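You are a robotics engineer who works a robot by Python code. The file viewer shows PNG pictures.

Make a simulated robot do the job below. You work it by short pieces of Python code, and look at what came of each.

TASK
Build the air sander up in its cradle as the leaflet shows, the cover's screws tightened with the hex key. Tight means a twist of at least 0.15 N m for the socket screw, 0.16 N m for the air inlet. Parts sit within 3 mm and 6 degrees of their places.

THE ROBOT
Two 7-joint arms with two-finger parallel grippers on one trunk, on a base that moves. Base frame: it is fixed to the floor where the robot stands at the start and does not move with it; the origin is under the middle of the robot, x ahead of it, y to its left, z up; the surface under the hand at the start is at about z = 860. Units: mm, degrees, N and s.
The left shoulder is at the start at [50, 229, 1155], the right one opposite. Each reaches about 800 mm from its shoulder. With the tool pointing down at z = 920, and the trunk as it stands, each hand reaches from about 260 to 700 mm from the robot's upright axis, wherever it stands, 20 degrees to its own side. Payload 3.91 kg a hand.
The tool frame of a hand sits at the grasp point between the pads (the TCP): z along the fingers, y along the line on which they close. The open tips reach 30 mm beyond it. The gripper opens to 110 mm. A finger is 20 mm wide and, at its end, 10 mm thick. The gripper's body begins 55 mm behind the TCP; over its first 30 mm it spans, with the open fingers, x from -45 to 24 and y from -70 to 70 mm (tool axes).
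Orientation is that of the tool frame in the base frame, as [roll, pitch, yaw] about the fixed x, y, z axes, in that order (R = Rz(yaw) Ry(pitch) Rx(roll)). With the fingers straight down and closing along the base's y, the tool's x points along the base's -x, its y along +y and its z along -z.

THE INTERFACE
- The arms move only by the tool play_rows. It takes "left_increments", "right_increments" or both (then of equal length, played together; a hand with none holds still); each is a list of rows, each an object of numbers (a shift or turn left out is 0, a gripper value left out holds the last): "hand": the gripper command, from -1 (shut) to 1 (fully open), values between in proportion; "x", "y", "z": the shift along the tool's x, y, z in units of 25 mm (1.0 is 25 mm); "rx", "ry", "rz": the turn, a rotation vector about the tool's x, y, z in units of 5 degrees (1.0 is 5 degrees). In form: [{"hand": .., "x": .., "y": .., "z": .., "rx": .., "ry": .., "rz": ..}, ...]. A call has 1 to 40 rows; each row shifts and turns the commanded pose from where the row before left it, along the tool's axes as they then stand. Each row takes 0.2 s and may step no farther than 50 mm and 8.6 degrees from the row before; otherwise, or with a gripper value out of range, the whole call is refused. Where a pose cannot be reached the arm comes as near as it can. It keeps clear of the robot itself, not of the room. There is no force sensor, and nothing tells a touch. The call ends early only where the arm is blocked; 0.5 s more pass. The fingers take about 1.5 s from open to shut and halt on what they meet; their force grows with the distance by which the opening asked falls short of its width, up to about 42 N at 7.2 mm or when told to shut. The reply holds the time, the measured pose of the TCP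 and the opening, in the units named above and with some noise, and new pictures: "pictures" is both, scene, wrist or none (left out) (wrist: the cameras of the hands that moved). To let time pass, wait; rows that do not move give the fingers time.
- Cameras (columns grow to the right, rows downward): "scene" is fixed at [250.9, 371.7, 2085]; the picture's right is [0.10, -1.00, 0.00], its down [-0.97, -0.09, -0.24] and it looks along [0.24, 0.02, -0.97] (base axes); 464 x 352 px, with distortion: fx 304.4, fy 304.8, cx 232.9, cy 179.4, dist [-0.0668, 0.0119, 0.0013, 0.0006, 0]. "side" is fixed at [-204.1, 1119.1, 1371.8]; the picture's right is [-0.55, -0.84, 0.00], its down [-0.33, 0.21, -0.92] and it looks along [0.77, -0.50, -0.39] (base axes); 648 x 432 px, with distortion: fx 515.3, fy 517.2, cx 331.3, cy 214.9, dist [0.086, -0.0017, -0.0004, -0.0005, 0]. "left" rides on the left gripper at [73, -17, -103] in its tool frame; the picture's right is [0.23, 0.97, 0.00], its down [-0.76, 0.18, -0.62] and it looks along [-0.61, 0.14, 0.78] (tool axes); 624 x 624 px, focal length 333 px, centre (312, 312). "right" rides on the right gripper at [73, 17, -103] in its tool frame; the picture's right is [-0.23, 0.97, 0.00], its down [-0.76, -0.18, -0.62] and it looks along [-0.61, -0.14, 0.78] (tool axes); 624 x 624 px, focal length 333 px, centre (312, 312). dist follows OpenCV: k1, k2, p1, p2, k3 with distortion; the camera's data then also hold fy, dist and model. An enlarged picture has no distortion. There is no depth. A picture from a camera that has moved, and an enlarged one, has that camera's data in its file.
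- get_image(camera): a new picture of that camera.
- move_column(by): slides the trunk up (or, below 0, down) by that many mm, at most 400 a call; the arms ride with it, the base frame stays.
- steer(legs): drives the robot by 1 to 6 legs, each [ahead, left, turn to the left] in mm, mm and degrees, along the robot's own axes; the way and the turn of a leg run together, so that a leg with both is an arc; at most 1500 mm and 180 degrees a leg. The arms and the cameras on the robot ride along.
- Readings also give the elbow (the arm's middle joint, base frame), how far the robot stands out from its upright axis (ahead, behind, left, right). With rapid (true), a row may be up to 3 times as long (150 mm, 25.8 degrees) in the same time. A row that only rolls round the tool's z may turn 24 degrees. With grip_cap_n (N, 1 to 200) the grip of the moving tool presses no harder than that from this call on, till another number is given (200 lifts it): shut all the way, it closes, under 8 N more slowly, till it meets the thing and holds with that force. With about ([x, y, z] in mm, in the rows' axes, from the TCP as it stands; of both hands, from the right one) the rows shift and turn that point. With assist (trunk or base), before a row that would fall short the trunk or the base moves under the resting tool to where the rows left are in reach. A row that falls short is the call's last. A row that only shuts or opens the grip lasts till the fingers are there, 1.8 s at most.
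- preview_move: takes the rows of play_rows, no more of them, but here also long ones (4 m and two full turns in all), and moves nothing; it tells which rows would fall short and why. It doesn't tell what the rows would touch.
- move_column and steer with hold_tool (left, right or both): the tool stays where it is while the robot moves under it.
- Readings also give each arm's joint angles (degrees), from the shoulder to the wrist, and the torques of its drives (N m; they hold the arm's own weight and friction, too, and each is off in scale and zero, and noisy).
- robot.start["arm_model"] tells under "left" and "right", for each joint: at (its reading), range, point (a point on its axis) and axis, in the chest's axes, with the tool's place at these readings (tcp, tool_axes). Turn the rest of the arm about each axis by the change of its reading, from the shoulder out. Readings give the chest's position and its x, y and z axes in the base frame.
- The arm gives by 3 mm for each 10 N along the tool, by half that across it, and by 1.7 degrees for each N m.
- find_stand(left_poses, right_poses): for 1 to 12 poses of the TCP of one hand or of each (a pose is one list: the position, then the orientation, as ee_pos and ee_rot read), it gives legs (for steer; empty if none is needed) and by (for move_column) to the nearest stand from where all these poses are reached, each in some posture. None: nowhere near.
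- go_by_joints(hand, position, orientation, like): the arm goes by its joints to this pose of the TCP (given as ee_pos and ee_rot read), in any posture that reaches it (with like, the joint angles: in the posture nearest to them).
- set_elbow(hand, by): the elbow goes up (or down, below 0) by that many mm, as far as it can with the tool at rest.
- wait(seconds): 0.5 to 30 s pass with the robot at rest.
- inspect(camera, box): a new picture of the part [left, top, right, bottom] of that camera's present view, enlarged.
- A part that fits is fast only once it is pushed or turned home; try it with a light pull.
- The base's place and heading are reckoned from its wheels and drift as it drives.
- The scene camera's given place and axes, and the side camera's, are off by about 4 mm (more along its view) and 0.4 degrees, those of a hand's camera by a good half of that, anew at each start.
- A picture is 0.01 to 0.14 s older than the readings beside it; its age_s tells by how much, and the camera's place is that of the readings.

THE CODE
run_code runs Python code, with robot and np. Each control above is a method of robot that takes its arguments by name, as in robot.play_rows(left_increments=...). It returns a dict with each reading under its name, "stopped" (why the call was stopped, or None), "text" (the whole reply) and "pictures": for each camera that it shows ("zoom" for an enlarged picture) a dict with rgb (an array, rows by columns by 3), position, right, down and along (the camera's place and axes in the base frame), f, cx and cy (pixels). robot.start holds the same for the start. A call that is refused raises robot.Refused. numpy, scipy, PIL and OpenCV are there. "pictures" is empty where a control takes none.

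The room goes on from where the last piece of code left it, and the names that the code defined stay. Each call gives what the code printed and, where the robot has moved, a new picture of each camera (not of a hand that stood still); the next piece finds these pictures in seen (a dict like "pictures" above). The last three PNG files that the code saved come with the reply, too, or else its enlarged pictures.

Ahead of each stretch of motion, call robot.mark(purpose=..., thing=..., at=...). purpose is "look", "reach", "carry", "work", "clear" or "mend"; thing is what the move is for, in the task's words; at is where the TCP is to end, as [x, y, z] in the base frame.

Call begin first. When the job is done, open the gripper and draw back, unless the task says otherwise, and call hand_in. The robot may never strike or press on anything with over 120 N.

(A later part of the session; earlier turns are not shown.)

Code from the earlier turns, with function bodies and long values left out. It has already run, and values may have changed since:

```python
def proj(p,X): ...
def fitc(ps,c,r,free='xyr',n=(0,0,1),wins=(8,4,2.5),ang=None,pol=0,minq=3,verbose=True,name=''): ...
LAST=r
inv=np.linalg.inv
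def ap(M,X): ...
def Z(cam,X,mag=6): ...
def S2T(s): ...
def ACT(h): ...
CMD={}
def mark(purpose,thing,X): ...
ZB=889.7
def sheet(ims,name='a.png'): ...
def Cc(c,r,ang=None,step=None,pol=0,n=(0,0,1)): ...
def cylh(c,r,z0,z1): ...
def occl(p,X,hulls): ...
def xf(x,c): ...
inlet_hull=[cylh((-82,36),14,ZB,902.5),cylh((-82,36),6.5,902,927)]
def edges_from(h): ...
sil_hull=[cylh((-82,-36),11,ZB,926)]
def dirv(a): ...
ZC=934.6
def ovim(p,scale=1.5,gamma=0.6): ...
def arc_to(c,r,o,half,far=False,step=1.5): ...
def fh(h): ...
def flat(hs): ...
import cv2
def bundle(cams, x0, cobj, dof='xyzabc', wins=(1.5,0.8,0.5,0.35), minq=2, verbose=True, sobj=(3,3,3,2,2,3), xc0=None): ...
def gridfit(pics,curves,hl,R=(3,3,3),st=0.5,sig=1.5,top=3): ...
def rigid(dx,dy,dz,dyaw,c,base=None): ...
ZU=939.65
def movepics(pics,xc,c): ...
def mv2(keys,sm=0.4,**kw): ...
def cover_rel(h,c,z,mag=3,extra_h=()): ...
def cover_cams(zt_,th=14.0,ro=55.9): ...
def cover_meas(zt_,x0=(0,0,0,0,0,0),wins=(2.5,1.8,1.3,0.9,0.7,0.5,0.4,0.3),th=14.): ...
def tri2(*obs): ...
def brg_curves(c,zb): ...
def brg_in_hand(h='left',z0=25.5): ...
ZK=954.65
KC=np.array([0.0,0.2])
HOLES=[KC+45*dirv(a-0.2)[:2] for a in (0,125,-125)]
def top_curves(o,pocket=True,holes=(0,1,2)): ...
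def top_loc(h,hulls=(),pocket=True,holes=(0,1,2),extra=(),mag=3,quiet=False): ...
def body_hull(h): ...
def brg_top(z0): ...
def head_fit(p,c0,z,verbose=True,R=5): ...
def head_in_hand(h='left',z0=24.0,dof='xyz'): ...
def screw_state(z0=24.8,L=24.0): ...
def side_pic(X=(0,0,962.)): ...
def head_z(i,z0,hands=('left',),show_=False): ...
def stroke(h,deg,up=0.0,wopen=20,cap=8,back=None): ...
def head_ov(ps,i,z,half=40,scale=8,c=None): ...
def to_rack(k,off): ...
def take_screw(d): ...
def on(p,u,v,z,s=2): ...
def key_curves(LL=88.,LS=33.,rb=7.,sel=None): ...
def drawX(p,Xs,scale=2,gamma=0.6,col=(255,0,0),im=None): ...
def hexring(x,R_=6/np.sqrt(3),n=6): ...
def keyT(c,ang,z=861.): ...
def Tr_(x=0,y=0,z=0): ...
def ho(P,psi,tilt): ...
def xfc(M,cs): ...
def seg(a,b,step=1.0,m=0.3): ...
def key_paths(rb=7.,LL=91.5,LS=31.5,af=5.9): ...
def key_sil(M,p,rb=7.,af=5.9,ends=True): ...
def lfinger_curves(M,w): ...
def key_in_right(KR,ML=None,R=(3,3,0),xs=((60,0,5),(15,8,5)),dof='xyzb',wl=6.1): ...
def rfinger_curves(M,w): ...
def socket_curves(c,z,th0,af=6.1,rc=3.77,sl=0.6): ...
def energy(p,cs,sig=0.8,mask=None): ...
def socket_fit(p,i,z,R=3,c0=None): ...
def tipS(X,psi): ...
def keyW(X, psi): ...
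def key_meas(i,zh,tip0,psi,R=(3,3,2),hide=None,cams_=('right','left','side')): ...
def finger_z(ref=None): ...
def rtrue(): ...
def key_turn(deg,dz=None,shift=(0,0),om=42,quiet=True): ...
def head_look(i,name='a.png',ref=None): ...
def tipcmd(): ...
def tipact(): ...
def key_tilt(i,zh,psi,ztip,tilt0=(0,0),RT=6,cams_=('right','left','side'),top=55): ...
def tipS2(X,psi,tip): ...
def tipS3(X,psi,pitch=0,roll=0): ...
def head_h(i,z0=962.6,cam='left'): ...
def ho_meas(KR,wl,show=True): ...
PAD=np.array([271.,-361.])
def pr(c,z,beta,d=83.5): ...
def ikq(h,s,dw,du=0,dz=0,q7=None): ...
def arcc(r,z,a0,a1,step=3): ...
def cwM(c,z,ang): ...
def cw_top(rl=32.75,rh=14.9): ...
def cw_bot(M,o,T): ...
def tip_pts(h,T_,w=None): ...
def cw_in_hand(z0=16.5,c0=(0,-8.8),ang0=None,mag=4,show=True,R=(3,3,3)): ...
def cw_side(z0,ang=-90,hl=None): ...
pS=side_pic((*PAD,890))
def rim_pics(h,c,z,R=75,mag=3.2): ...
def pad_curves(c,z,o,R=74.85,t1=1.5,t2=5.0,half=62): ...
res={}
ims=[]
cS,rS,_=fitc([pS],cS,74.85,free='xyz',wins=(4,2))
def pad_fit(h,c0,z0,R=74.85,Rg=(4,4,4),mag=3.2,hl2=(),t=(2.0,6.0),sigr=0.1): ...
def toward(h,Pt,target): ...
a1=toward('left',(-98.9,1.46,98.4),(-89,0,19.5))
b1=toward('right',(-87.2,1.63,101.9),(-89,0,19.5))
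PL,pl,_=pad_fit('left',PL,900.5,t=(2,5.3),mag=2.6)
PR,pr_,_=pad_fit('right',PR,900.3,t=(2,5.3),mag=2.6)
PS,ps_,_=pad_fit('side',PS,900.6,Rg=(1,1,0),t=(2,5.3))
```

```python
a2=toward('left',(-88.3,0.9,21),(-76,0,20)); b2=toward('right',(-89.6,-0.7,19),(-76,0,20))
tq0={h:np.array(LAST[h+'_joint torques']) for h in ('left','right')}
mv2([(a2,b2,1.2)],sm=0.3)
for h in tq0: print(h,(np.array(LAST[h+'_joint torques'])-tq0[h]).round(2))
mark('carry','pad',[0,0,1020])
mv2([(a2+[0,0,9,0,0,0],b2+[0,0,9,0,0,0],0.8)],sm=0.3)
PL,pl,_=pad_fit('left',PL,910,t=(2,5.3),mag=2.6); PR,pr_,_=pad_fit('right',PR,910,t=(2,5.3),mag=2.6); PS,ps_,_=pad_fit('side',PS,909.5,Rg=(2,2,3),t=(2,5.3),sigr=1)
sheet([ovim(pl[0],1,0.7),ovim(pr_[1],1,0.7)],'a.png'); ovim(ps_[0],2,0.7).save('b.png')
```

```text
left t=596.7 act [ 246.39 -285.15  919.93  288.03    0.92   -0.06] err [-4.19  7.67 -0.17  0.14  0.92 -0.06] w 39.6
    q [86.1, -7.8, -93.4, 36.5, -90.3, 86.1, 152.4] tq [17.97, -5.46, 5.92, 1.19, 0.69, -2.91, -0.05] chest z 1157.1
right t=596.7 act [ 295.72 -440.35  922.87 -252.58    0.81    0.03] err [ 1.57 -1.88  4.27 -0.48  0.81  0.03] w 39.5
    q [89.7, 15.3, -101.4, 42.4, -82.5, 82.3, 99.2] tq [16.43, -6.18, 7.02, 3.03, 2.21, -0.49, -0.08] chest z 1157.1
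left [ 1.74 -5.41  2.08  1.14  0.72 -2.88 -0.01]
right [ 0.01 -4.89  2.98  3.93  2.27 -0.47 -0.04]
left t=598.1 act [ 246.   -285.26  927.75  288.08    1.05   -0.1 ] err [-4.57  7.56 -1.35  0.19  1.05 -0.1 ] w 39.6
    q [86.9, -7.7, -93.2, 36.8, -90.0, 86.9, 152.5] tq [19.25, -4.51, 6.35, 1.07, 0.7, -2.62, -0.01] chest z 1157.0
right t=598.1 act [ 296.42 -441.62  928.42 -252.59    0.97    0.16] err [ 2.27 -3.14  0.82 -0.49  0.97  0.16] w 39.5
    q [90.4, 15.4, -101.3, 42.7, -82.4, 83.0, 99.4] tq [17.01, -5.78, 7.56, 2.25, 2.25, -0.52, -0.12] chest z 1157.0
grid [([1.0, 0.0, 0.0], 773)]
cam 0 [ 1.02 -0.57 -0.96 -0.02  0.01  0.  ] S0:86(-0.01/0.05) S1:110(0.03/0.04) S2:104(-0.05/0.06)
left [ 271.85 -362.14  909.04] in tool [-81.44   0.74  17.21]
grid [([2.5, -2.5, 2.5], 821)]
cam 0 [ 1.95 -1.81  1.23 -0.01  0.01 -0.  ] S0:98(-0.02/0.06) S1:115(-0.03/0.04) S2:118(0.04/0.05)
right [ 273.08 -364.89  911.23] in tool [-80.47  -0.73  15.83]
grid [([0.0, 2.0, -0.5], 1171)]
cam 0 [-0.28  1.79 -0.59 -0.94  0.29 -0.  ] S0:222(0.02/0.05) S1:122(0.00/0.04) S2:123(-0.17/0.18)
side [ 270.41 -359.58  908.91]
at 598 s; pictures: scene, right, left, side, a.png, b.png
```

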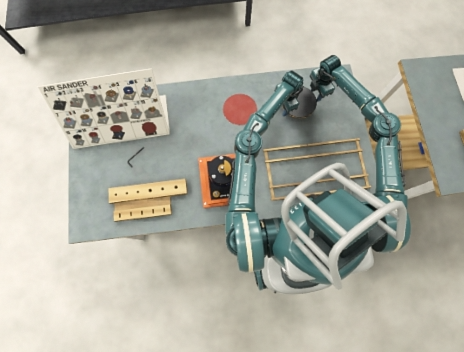

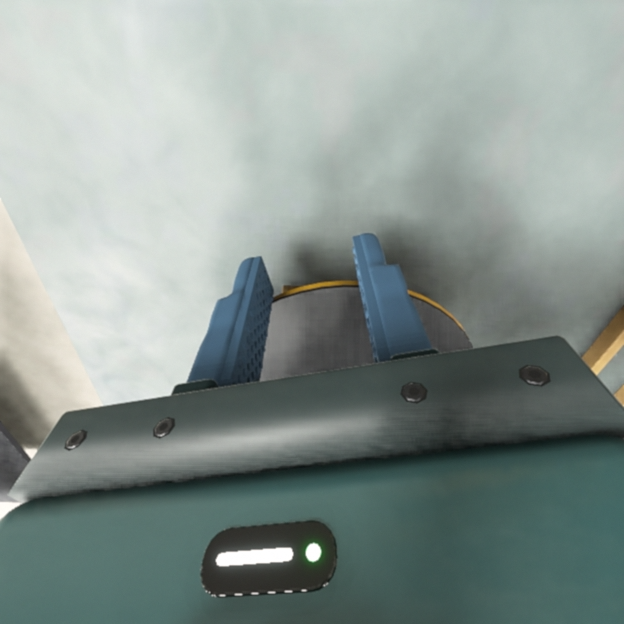

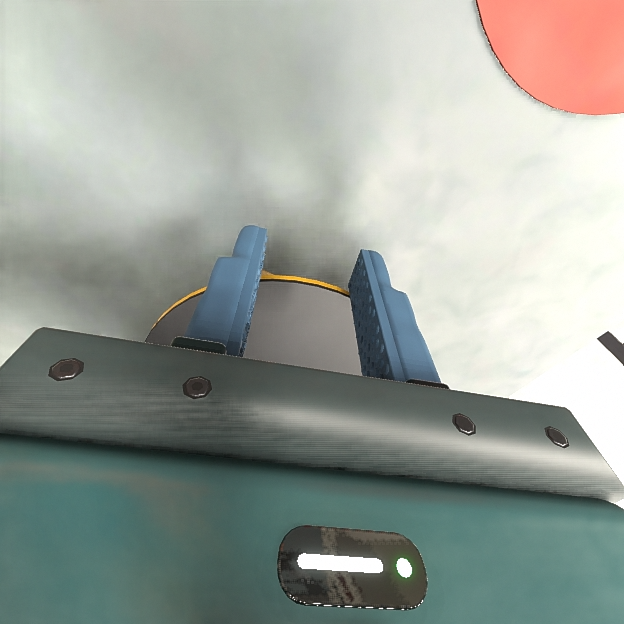

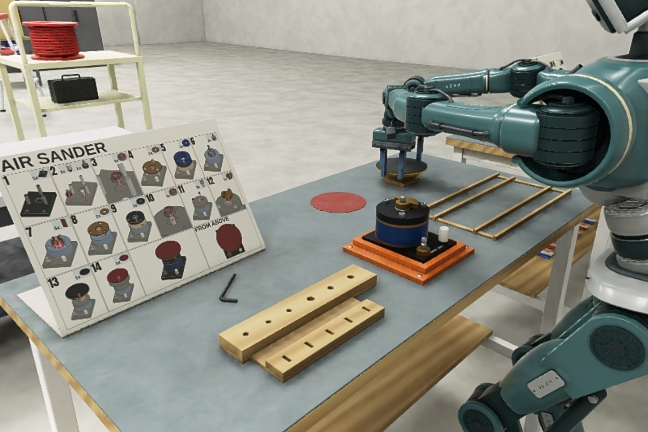

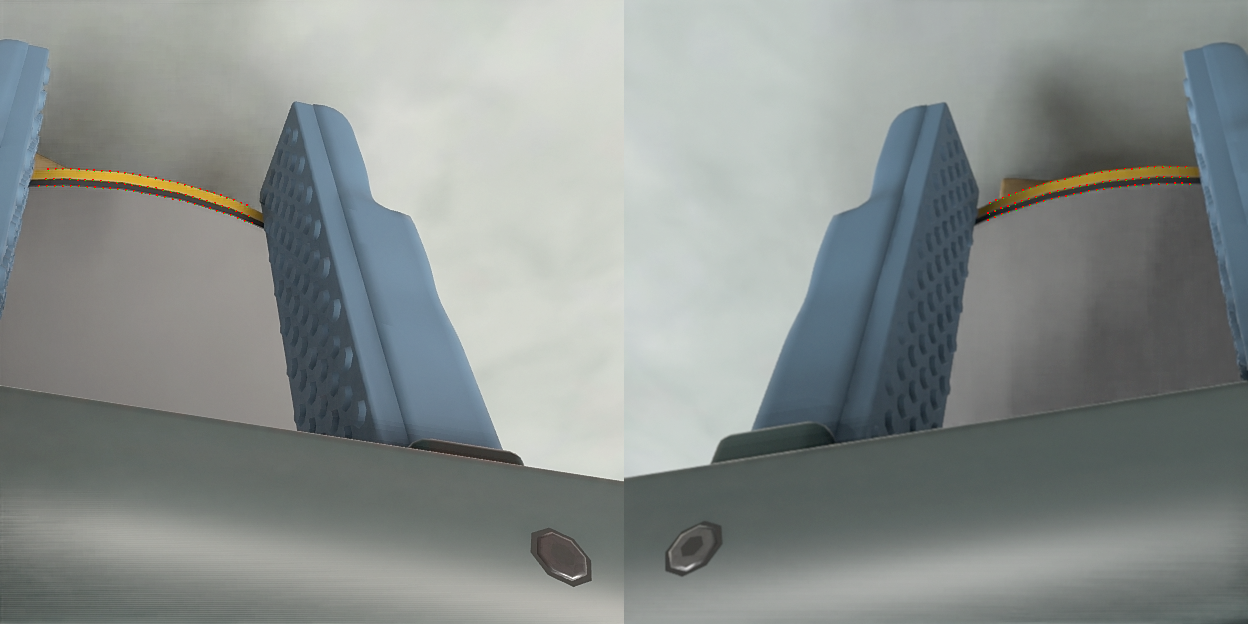

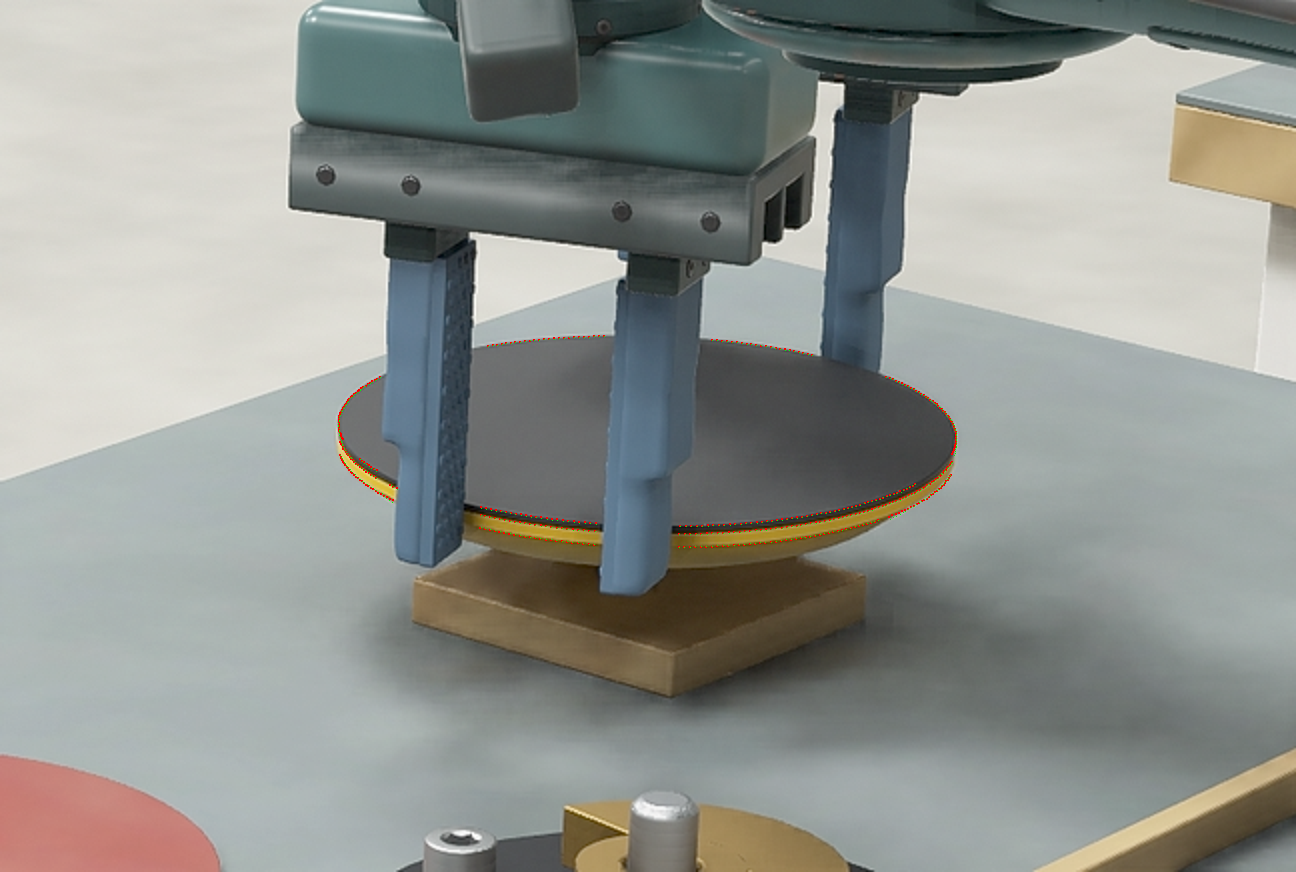

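```python
B0={'left':CMD['left']+[0,0,1.1,0,0,0],'right':CMD['right']-[0,0,1.1,0,0,0]}
Pc=np.array([270.6,-361.5])
def both(dx,dy,dz,T,base=None,dyaw=0):
    r_=rigid(dx,dy,dz,dyaw,Pc,base=base or B0); return (r_['left'],r_['right'],T)
dx,dy=-Pc[0],-Pc[1]
mv2([both(0,0,45,0.9),both(0.25*dx,0.25*dy,118,1.3),both(0.9*dx,0.9*dy,122,2.0),both(dx,dy,114,0.8)],sm=0.6)
PS,ps_,xs=pad_fit('side',(0,0),1023.,Rg=(5,5,4),t=(2,5.3),sigr=1)
pl=Z('left',np.array([0,0,960.]),1.6); pr_=Z('right',np.array([0,0,960.]),1.6)
sheet([ovim(pl,1,0.7),ovim(pr_,1,0.7)],'a.png'); ovim(ps_[0],2,0.7).save('b.png')
```

```text
left t=604.1 act [ -22.56   74.34 1043.89  287.87    0.96    0.  ] err [-2.54  5.65 -0.31 -0.03  0.96  0.  ] w 39.7
    q [97.5, 84.1, -80.4, 130.5, -78.6, 103.2, 155.5] tq [7.45, -4.55, 6.5, -0.13, 1.1, -2.67, 0.03] chest z 1157.1
right t=604.1 act [  26.44  -82.37 1042.02 -252.72    1.19   -0.04] err [ 2.9  -5.4   1.52 -0.62  1.19 -0.04] w 39.8
    q [106.4, -17.8, -92.8, 70.7, -73.1, 89.0, 160.6] tq [10.95, -3.76, 10.7, -0.39, 1.23, -2.57, -0.16] chest z 1157.1
grid [([5.0, -3.5, -0.5], 585)]
cam 0 [ 3.9  -2.44  0.04  0.13  0.84  0.  ] S0:65(0.04/0.06) S1:56(0.00/0.03) S2:58(-0.15/0.18)
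side [   3.9    -2.44 1023.04]
at 604 s; pictures: scene, right, left, side, a.png, b.png
```

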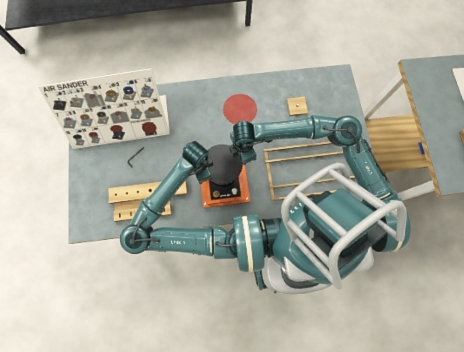

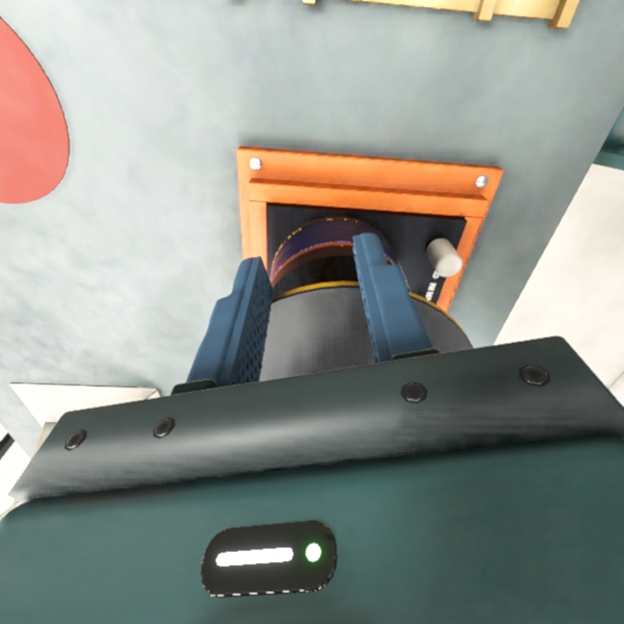

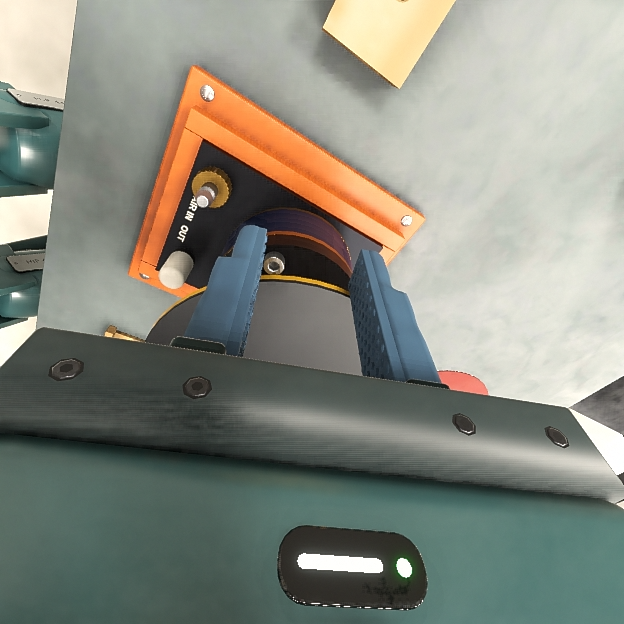

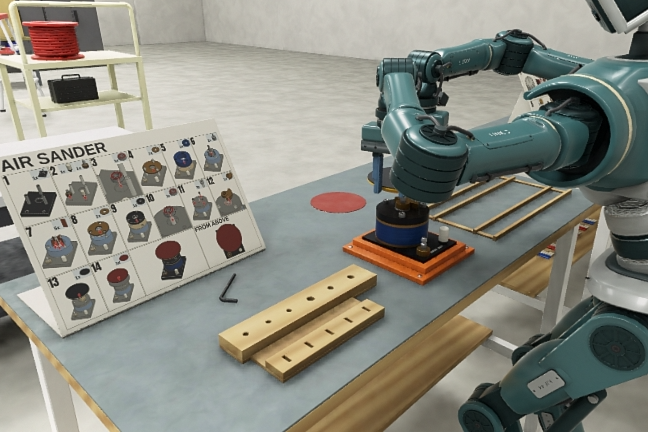

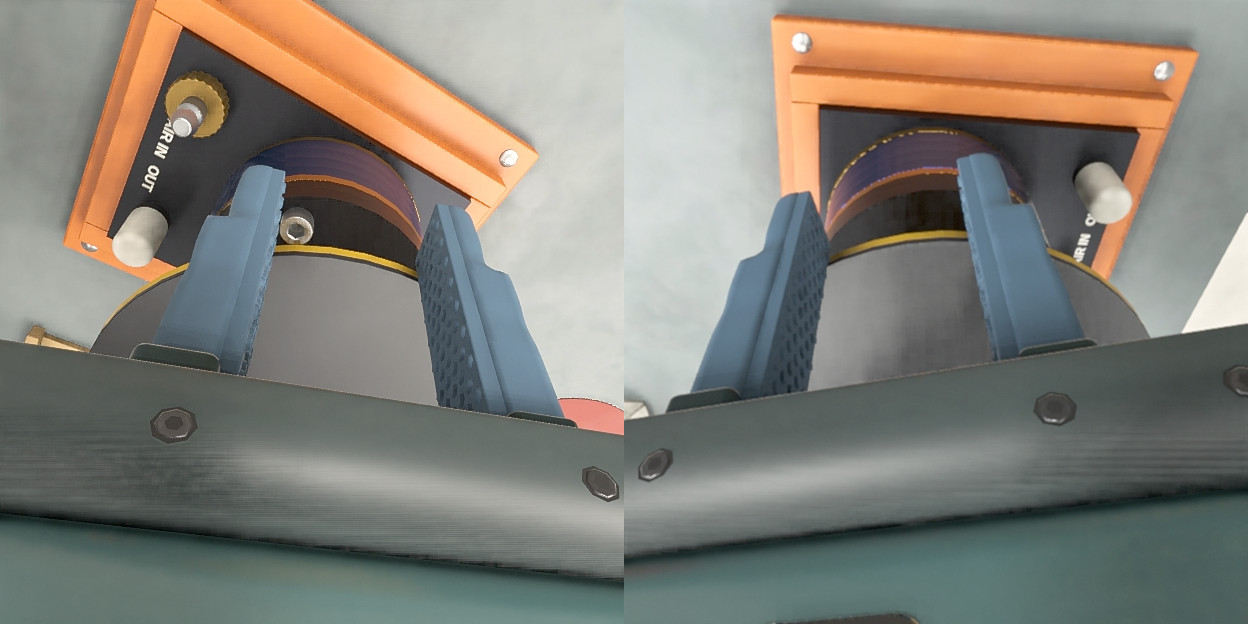

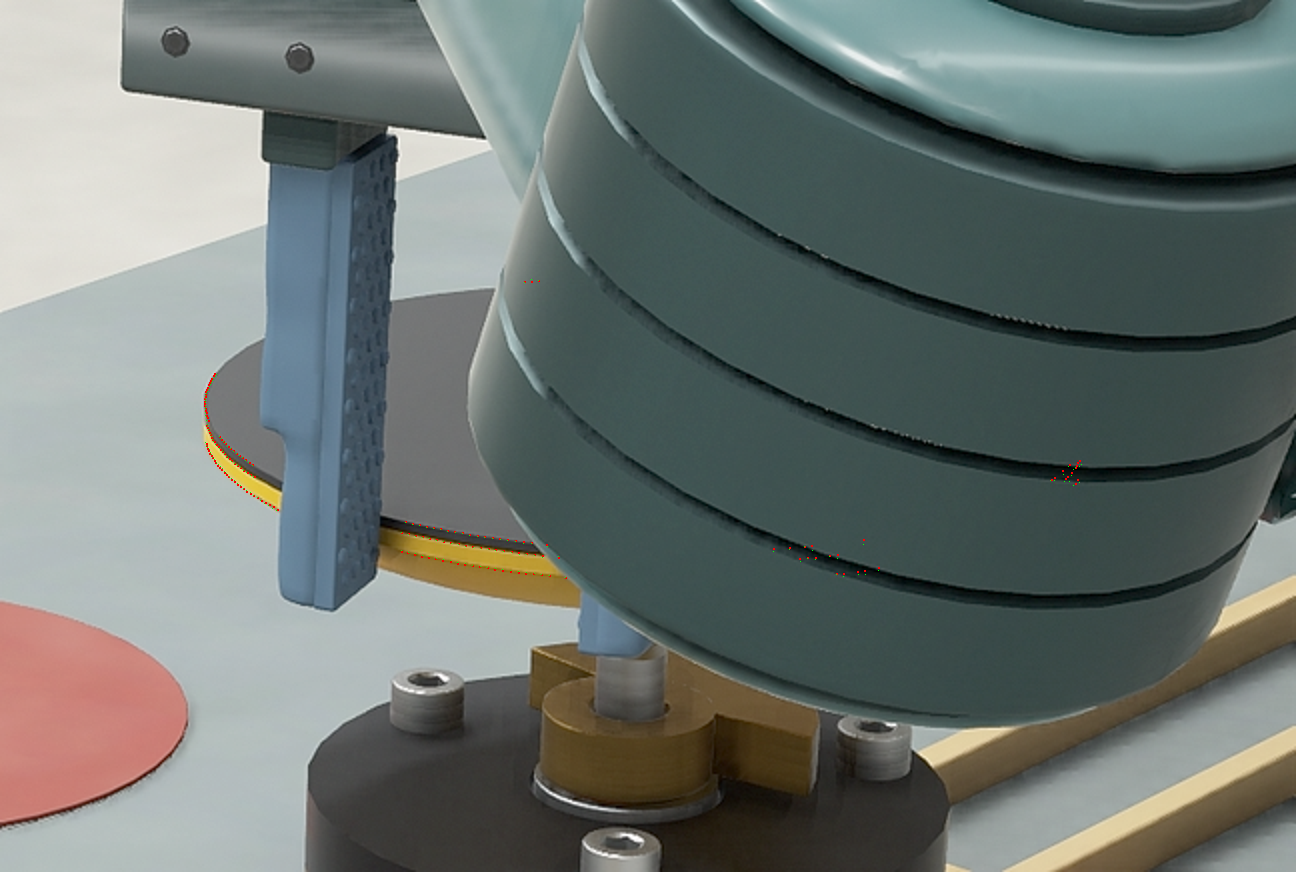

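```python
p=Z('scene',np.array([271,-361.5,870.]),6); q=Z('scene',np.array([0,0,1020.]),6)
sheet([ovim(p,2,0.8),ovim(q,2,0.6)],'a.png')
```

```text
at 604 s; pictures: a.png
```

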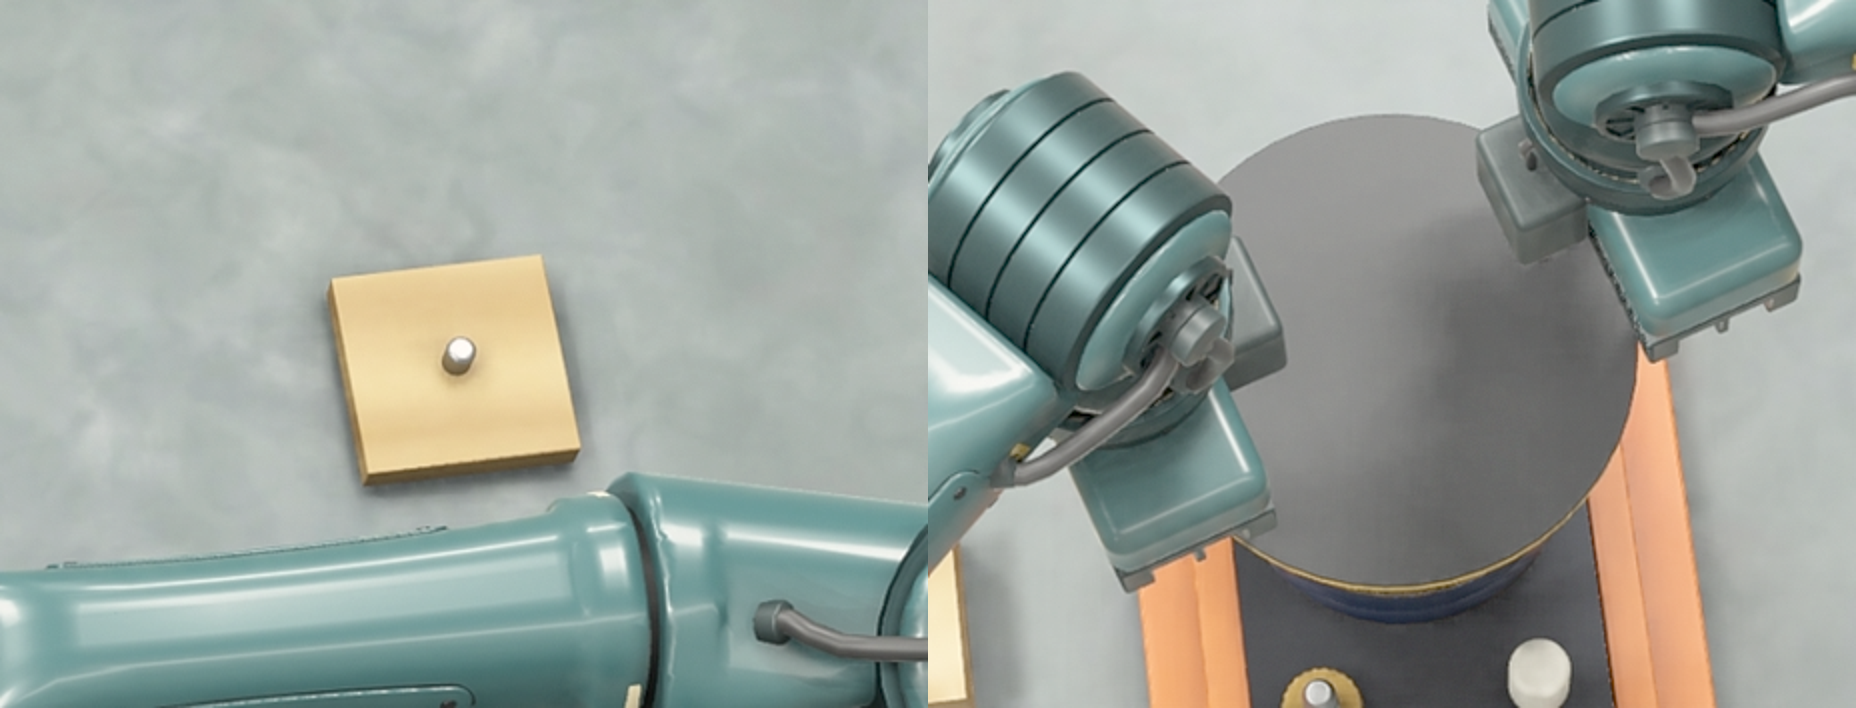

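```python
def lid_cams(zt_,t=(2.0,5.3),R=74.85,beta=108,under=None):
    cams=[]
    for h in ('left','right'):
        s=1 if h=='left' else -1; e=dirv(beta)[:2]; sd=dirv(beta-90)[:2]
        pics=[Z(h,np.array([*(s*62*e),zt_-12]),3)]
        pics+= [Z(h,np.array([*(s*40*e+k*55*sd),zt_-5]),3) for k in (-1,1)]
        pics+= [Z(h,np.array([*(s*70*e+k*45*sd+[-15,0]),890.]),3) for k in (-1,1)]
        o=pics[0]['position']
        st=[arc_to((*KC,ZK),55.9,o,60),arc_to((-0.05,0.2,ZU),55.9,o,45),arc_to((-0.05,0.2,ZC),55.87,o,45),arc_to((0,0,ZB),55.87,o,45),arc_to((0,0,ZB+5),55.87,o,45)]+list(edges_from(h))+[Cc((*pc,962.5),3.77) for pc in HOLES]
        if under is not None: st+=[arc_to((*under[:2],under[2]-2),R,o,60,step=1),arc_to((*under[:2],under[2]-5.3),R,o,60,step=1)]
        mo=[Cc((0,0,zt_),R,step=1)]+[arc_to((0,0,zt_-tt),R,o,60,step=1) for tt in t]
        hf=fh(h)+[body_hull(h)]
        hs=hf+[cylh((0,0),R+2,zt_-max(t)-1,zt_),cylh((0,0),54,ZB+1,ZK-1),inlet_hull,sil_hull]
        if under is not None: hs.append(cylh(under[:2],R-1.5,under[2]-5,under[2]))
        cams.append(dict(pics=pics,static=st,moving=mo,hs=flat(hs),hm=flat(hf),sig=(3,3,3,0.15,0.15,0.15),c=np.array([0,0,935.])))
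    return cams
def lid_meas(zt_,x0=(0,0,0,0,0,0),wins=(2.5,1.8,1.3,0.9,0.7,0.5,0.4,0.3),t=(2.0,5.3),beta=108,under=None,Rg=(5,5,4)):
    cams=lid_cams(zt_,t=t,beta=beta,under=under); xc0=[]
    for cm in cams:
        g=gridfit(cm['pics'],cm['static'],cm['hs'],R=(4,4,3),top=1); xc0.append(np.r_[g,0,0,0])
    cs=[dict(c,moving=[]) for c in cams]
    x,obs=bundle(cs,np.zeros(6),np.zeros(3),dof='',wins=(0.8,0.5,0.3),xc0=xc0,minq=1.2,verbose=False)
    xc0=[x[6*i:6*i+6].copy() for i in range(2)]
    cs=[dict(c,static=[],sig=(1e-3,)*6,pics=movepics(c['pics'],xc,c['c'])) for c,xc in zip(cams,xc0)]
    gs=[gridfit(c['pics'],c['moving'],c['hm'],R=Rg,top=1,sig=1.2) for c in cs]
    x0=np.r_[np.mean(gs,0),0,0,0]
    x,obs=bundle(cs,x0,np.array([0,0,zt_]),dof='xyzab',wins=wins,minq=1.2,verbose=False,sobj=(3,3,3,0.5,0.5,1))
    x,obs=bundle(cams,x[-6:],np.array([0,0,zt_]),dof='xyzab',wins=(0.5,0.4,0.3),xc0=xc0,minq=1.2)
    M=xf(x[-6:],np.array([0,0,zt_])); print('top centre',ap(M,np.array([[0,0,zt_]]))[0].round(2),'30 below',ap(M,np.array([[0,0,zt_-30]]))[0].round(2))
    sheet([ovim(cams[0]['pics'][i],0.75,0.5) for i in (0,1,3)],'a.png'); sheet([ovim(cams[1]['pics'][i],0.75,0.5) for i in (0,2,3)],'b.png')
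    return x,cams
x,cams=lid_meas(1023.5)
```

```text
grid [([0.5, -2.0, 1.0], 1189)]
grid [([1.0, -4.0, -0.5], 968)]
grid [([2.0, -1.5, 0.0], 759)]
grid [([2.0, 1.0, -3.5], 848)]
cam 0 [ 0.56 -2.28  0.8  -0.17 -0.05 -0.11] S0:51(0.03/0.06) S3:155(-0.01/0.06) S7:119(0.01/0.02) M0:19(-0.01/0.05) M1:85(0.01/0.05) M2:30(-0.07/0.10)
cam 1 [ 1.24 -4.92  1.43 -0.22 -0.12 -0.03] S0:94(-0.04/0.08) S3:172(-0.02/0.07) S4:150(0.08/0.14) S5:58(0.01/0.03) S7:56(-0.01/0.02) M0:128(-0.00/0.03) M1:133(-0.00/0.04) M2:134(0.00/0.03)
obj [ 2.58 -0.18 -1.41 -0.05  0.02  0.  ] sd [0.23 0.2  0.15 0.24 0.3 ]
top centre [   2.58   -0.18 1022.09] 30 below [  2.57  -0.2  992.09]
at 604 s; pictures: a.png, b.png
```

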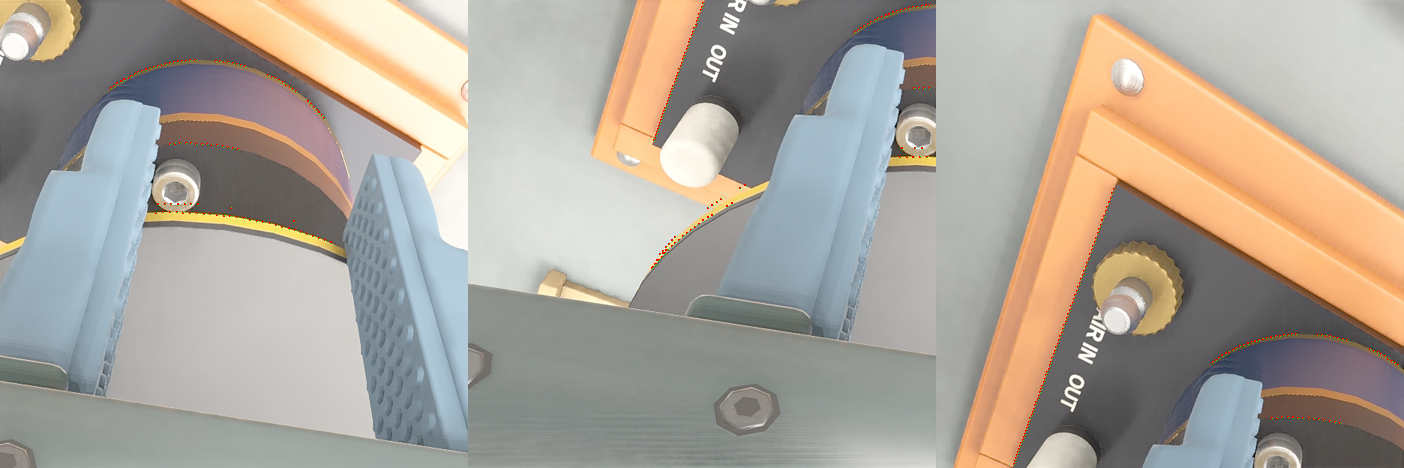

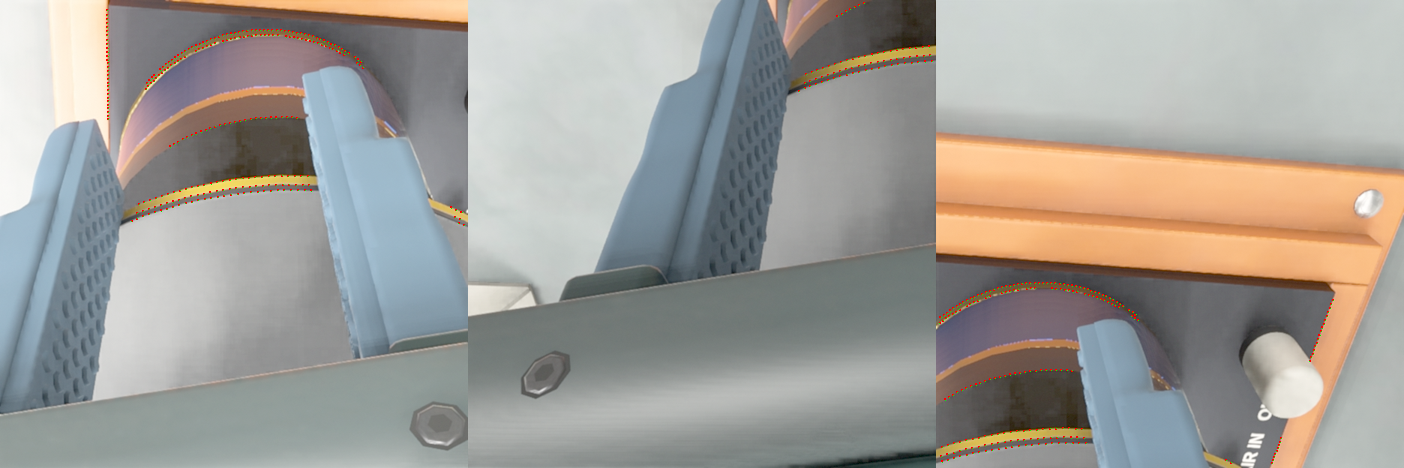

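```python
def grid_sc(pics,curves,hl,G,sig=1.2):
    sc=np.zeros(len(G))
    for p in pics:
        a=cv2.GaussianBlur(np.sqrt(p['rgb'].astype(np.float32)),(0,0),sig); gx=cv2.Sobel(a,cv2.CV_32F,1,0); gy=cv2.Sobel(a,cv2.CV_32F,0,1); H,W=a.shape[:2]
        for X,T0,pol in curves:
            P=proj(p,X); ok=(P[:,0]>20)&(P[:,0]<W-20)&(P[:,1]>20)&(P[:,1]<H-20)
            if hl: ok&=~occl(p,X,hl)
            if ok.sum()<3: continue
            X_=X[ok]; t=proj(p,X_+0.01*T0[ok])-P[ok]; t/=np.linalg.norm(t,axis=1)[:,None]
            P=proj(p,(G[:,None,:]+X_[None]).reshape(-1,3)).reshape(len(G),len(X_),2)
            u=np.clip(np.round(P[...,0]).astype(int),0,W-1); v=np.clip(np.round(P[...,1]).astype(int),0,H-1)
            sc+=np.sqrt(np.minimum(np.linalg.norm(gx[v,u]*t[None,:,1:2]-gy[v,u]*t[None,:,0:1],axis=-1),6)).sum(1)
    return sc
def lid_meas(zt_,t=(2.0,5.3),beta=108,under=None,Rg=(4,4,3),c0=(0,0),R=74.85):
    cams=lid_cams(zt_,t=t,beta=beta,under=under,R=R); xc0=[]
    for cm,h in zip(cams,('left','right')):
        hf=fh(h)+[body_hull(h)]
        cm['hs']=flat(hf+[cylh(c0,R+3,zt_-max(t)-2,zt_),inlet_hull,sil_hull,cylh((0,0),50,ZB+3,ZK-3)]+([cylh(under[:2],R-3,under[2]-5,under[2]-0.5)] if under is not None else []))
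        g=gridfit(cm['pics'],cm['static'],cm['hs'],R=(4,5,3),top=1); xc0.append(np.r_[g,0,0,0])
    cs=[dict(c,moving=[]) for c in cams]
    x,obs=bundle(cs,np.zeros(6),np.zeros(3),dof='',wins=(0.8,0.5,0.3),xc0=xc0,minq=1.2,verbose=False)
    xc0=[x[6*i:6*i+6].copy() for i in range(2)]
    G=np.array(np.meshgrid(*[np.arange(-r,r+1e-6,0.33) for r in Rg],indexing='ij')).reshape(3,-1).T+[*c0,0]
    sc=sum(grid_sc(movepics(c['pics'],xc,c['c']),[(X_[::2],T_[::2],0) for X_,T_,_ in c['moving']],c['hm'],G) for c,xc in zip(cams,xc0)); o=np.argsort(-sc)[:3]; print(G[o].round(2).tolist(),sc[o].round())
    x,obs=bundle(cams,np.r_[G[o[0]],0,0,0],np.array([0,0,zt_]),dof='xyzab',wins=(0.4,0.35,0.3),xc0=xc0,minq=1.2,sobj=(3,3,3,0.5,0.5,1))
    M=xf(x[-6:],np.array([0,0,zt_])); print('top centre',ap(M,np.array([[0,0,zt_]]))[0].round(2),'30 below',ap(M,np.array([[0,0,zt_-30]]))[0].round(2))
    sheet([ovim(cams[0]['pics'][i],0.9,0.5) for i in (0,1,3)],'a.png'); sheet([ovim(cams[1]['pics'][i],0.9,0.5) for i in (0,2,3)],'b.png')
    return x,cams
x,cams=lid_meas(1023.,c0=(1.5,0))
q=Z('scene',np.array([0,0,1020.]),6); q['ov']=[]
cq,rq,_=fitc([q],np.array([2.5,0,1023.]),74.85,free='xy',wins=(6,3,2),ang=np.r_[np.arange(-25,45,1.),np.arange(225,260,1.)]); ovim(q,2,0.6).save('c.png')
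```

```text
grid [([0.5, -2.0, 1.0], 1262)]
grid [([1.0, -5.0, 1.5], 1052)]
[[2.12, -1.36, 0.63], [2.45, -1.36, 0.63], [2.45, -1.36, 0.3]] [780. 779. 777.]
cam 0 [ 0.57 -2.11  1.07 -0.19 -0.07 -0.1 ] S0:99(0.01/0.05) S3:188(-0.05/0.08) S4:91(0.21/0.21) S7:119(0.00/0.01) M0:97(-0.05/0.06) M1:103(0.03/0.04) M2:104(0.00/0.03)
cam 1 [ 1.18 -4.94  1.49 -0.21 -0.18 -0.03] S0:126(-0.03/0.07) S1:9(-0.19/0.19) S2:9(-0.18/0.18) S3:174(-0.02/0.07) S4:146(0.08/0.14) S5:58(0.01/0.03) S7:58(-0.01/0.02) M0:117(0.01/0.04) M1:115(-0.00/0.04) M2:110(-0.01/0.03)
obj [ 2.19 -1.07  0.73  0.22  0.65  0.  ] sd [0.2  0.17 0.12 0.21 0.23]
top centre [   2.19   -1.07 1023.73] 30 below [  1.85  -0.95 993.73]
 c [   1.41    0.17 1023.  ] dia 149.70 n 102 med 0.13 in 0.99
at 604 s; pictures: a.png, b.png, c.png
```

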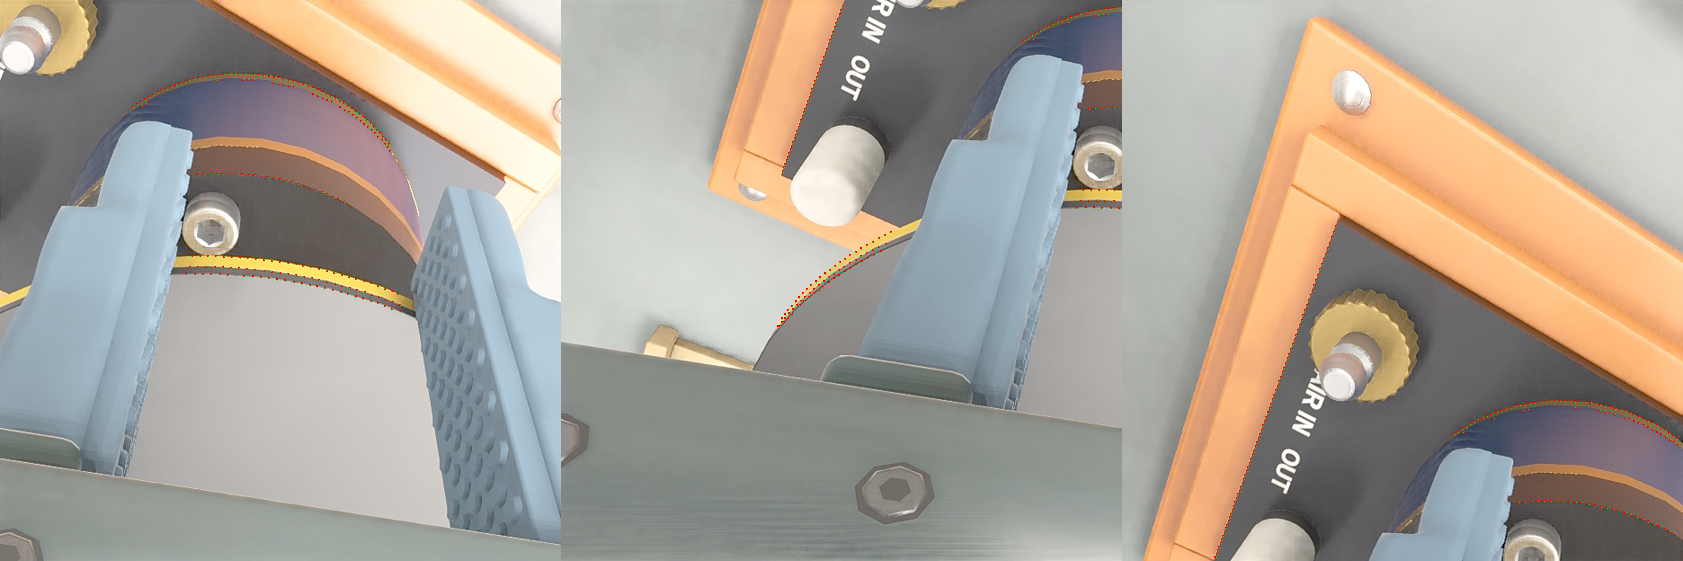

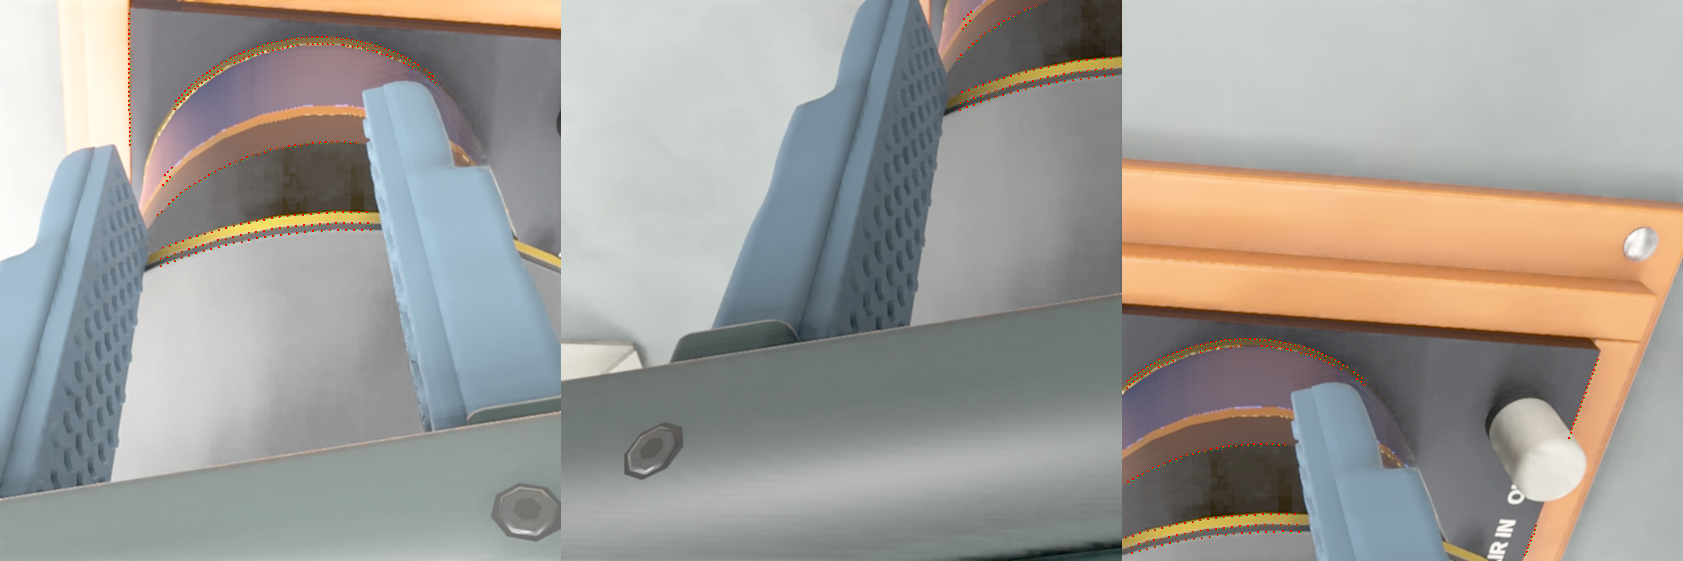

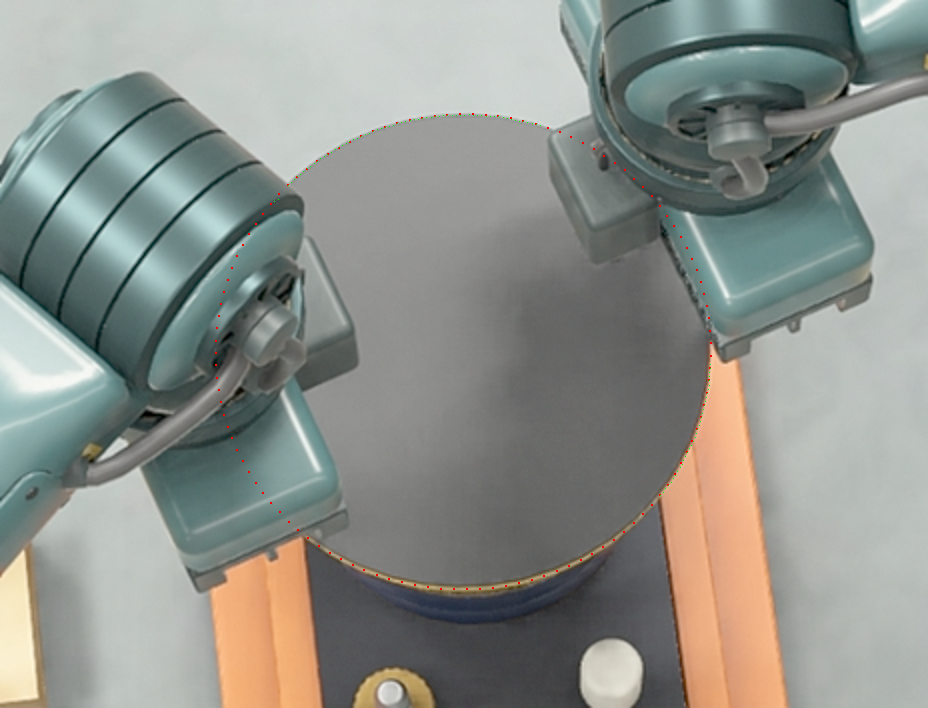

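```python
def shift2(dx,dy,dz,T,dl=0):
    return (CMD['left']+[dx,dy,dz-dl,0,0,0],CMD['right']+[dx,dy,dz+dl,0,0,0],T)
mv2([shift2(-2.2,1.1,-8.5,0.9,dl=0.3)],sm=0.3)
x,cams=lid_meas(1015.2,Rg=(3,3,3))
```

```text
left t=605.5 act [ -24.35   76.45 1034.86  288.33    1.08    0.05] err [-2.12  6.67 -0.54  0.44  1.08  0.05] w 39.7
    q [96.3, 85.3, -81.0, 131.5, -79.9, 102.0, 155.5] tq [6.9, -5.64, 6.39, 0.82, 1.53, -3.31, -0.14] chest z 1157.1
right t=605.5 act [  25.5   -80.79 1032.38 -252.4     1.32   -0.09] err [ 4.15 -4.91  0.08 -0.29  1.32 -0.09] w 39.8
    q [105.7, -18.3, -93.5, 70.9, -73.7, 88.2, 160.8] tq [10.1, -4.15, 11.01, -0.5, 1.24, -3.31, 0.07] chest z 1157.1
grid [([2.5, -2.5, -0.5], 1116)]
grid [([2.0, -5.0, -0.5], 950)]
[[-1.02, 0.63, -0.69], [-0.36, 0.96, -1.02], [-0.36, 0.96, -0.69]] [809. 804. 802.]
cam 0 [ 2.5  -1.99  1.18 -0.21 -0.09 -0.02] S0:100(0.02/0.06) S3:154(-0.06/0.08) S4:86(0.20/0.20) S7:117(0.00/0.02) M0:100(-0.05/0.07) M1:103(0.03/0.03) M2:103(0.00/0.03)
cam 1 [ 2.46 -5.71  1.   -0.2  -0.18  0.01] S0:125(-0.01/0.06) S1:15(-0.19/0.19) S2:21(-0.13/0.13) S3:157(-0.02/0.07) S4:126(0.08/0.12) S5:48(0.03/0.08) S7:51(-0.01/0.02) M0:123(0.01/0.04) M1:115(-0.00/0.05) M2:112(-0.01/0.04)
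obj [-0.77  1.1  -0.74  0.15  0.73  0.  ] sd [0.2  0.17 0.11 0.21 0.24]
top centre [  -0.77    1.1  1014.46] 30 below [ -1.15   1.18 984.46]
at 606 s; pictures: scene, right, left, side, a.png, b.png
```

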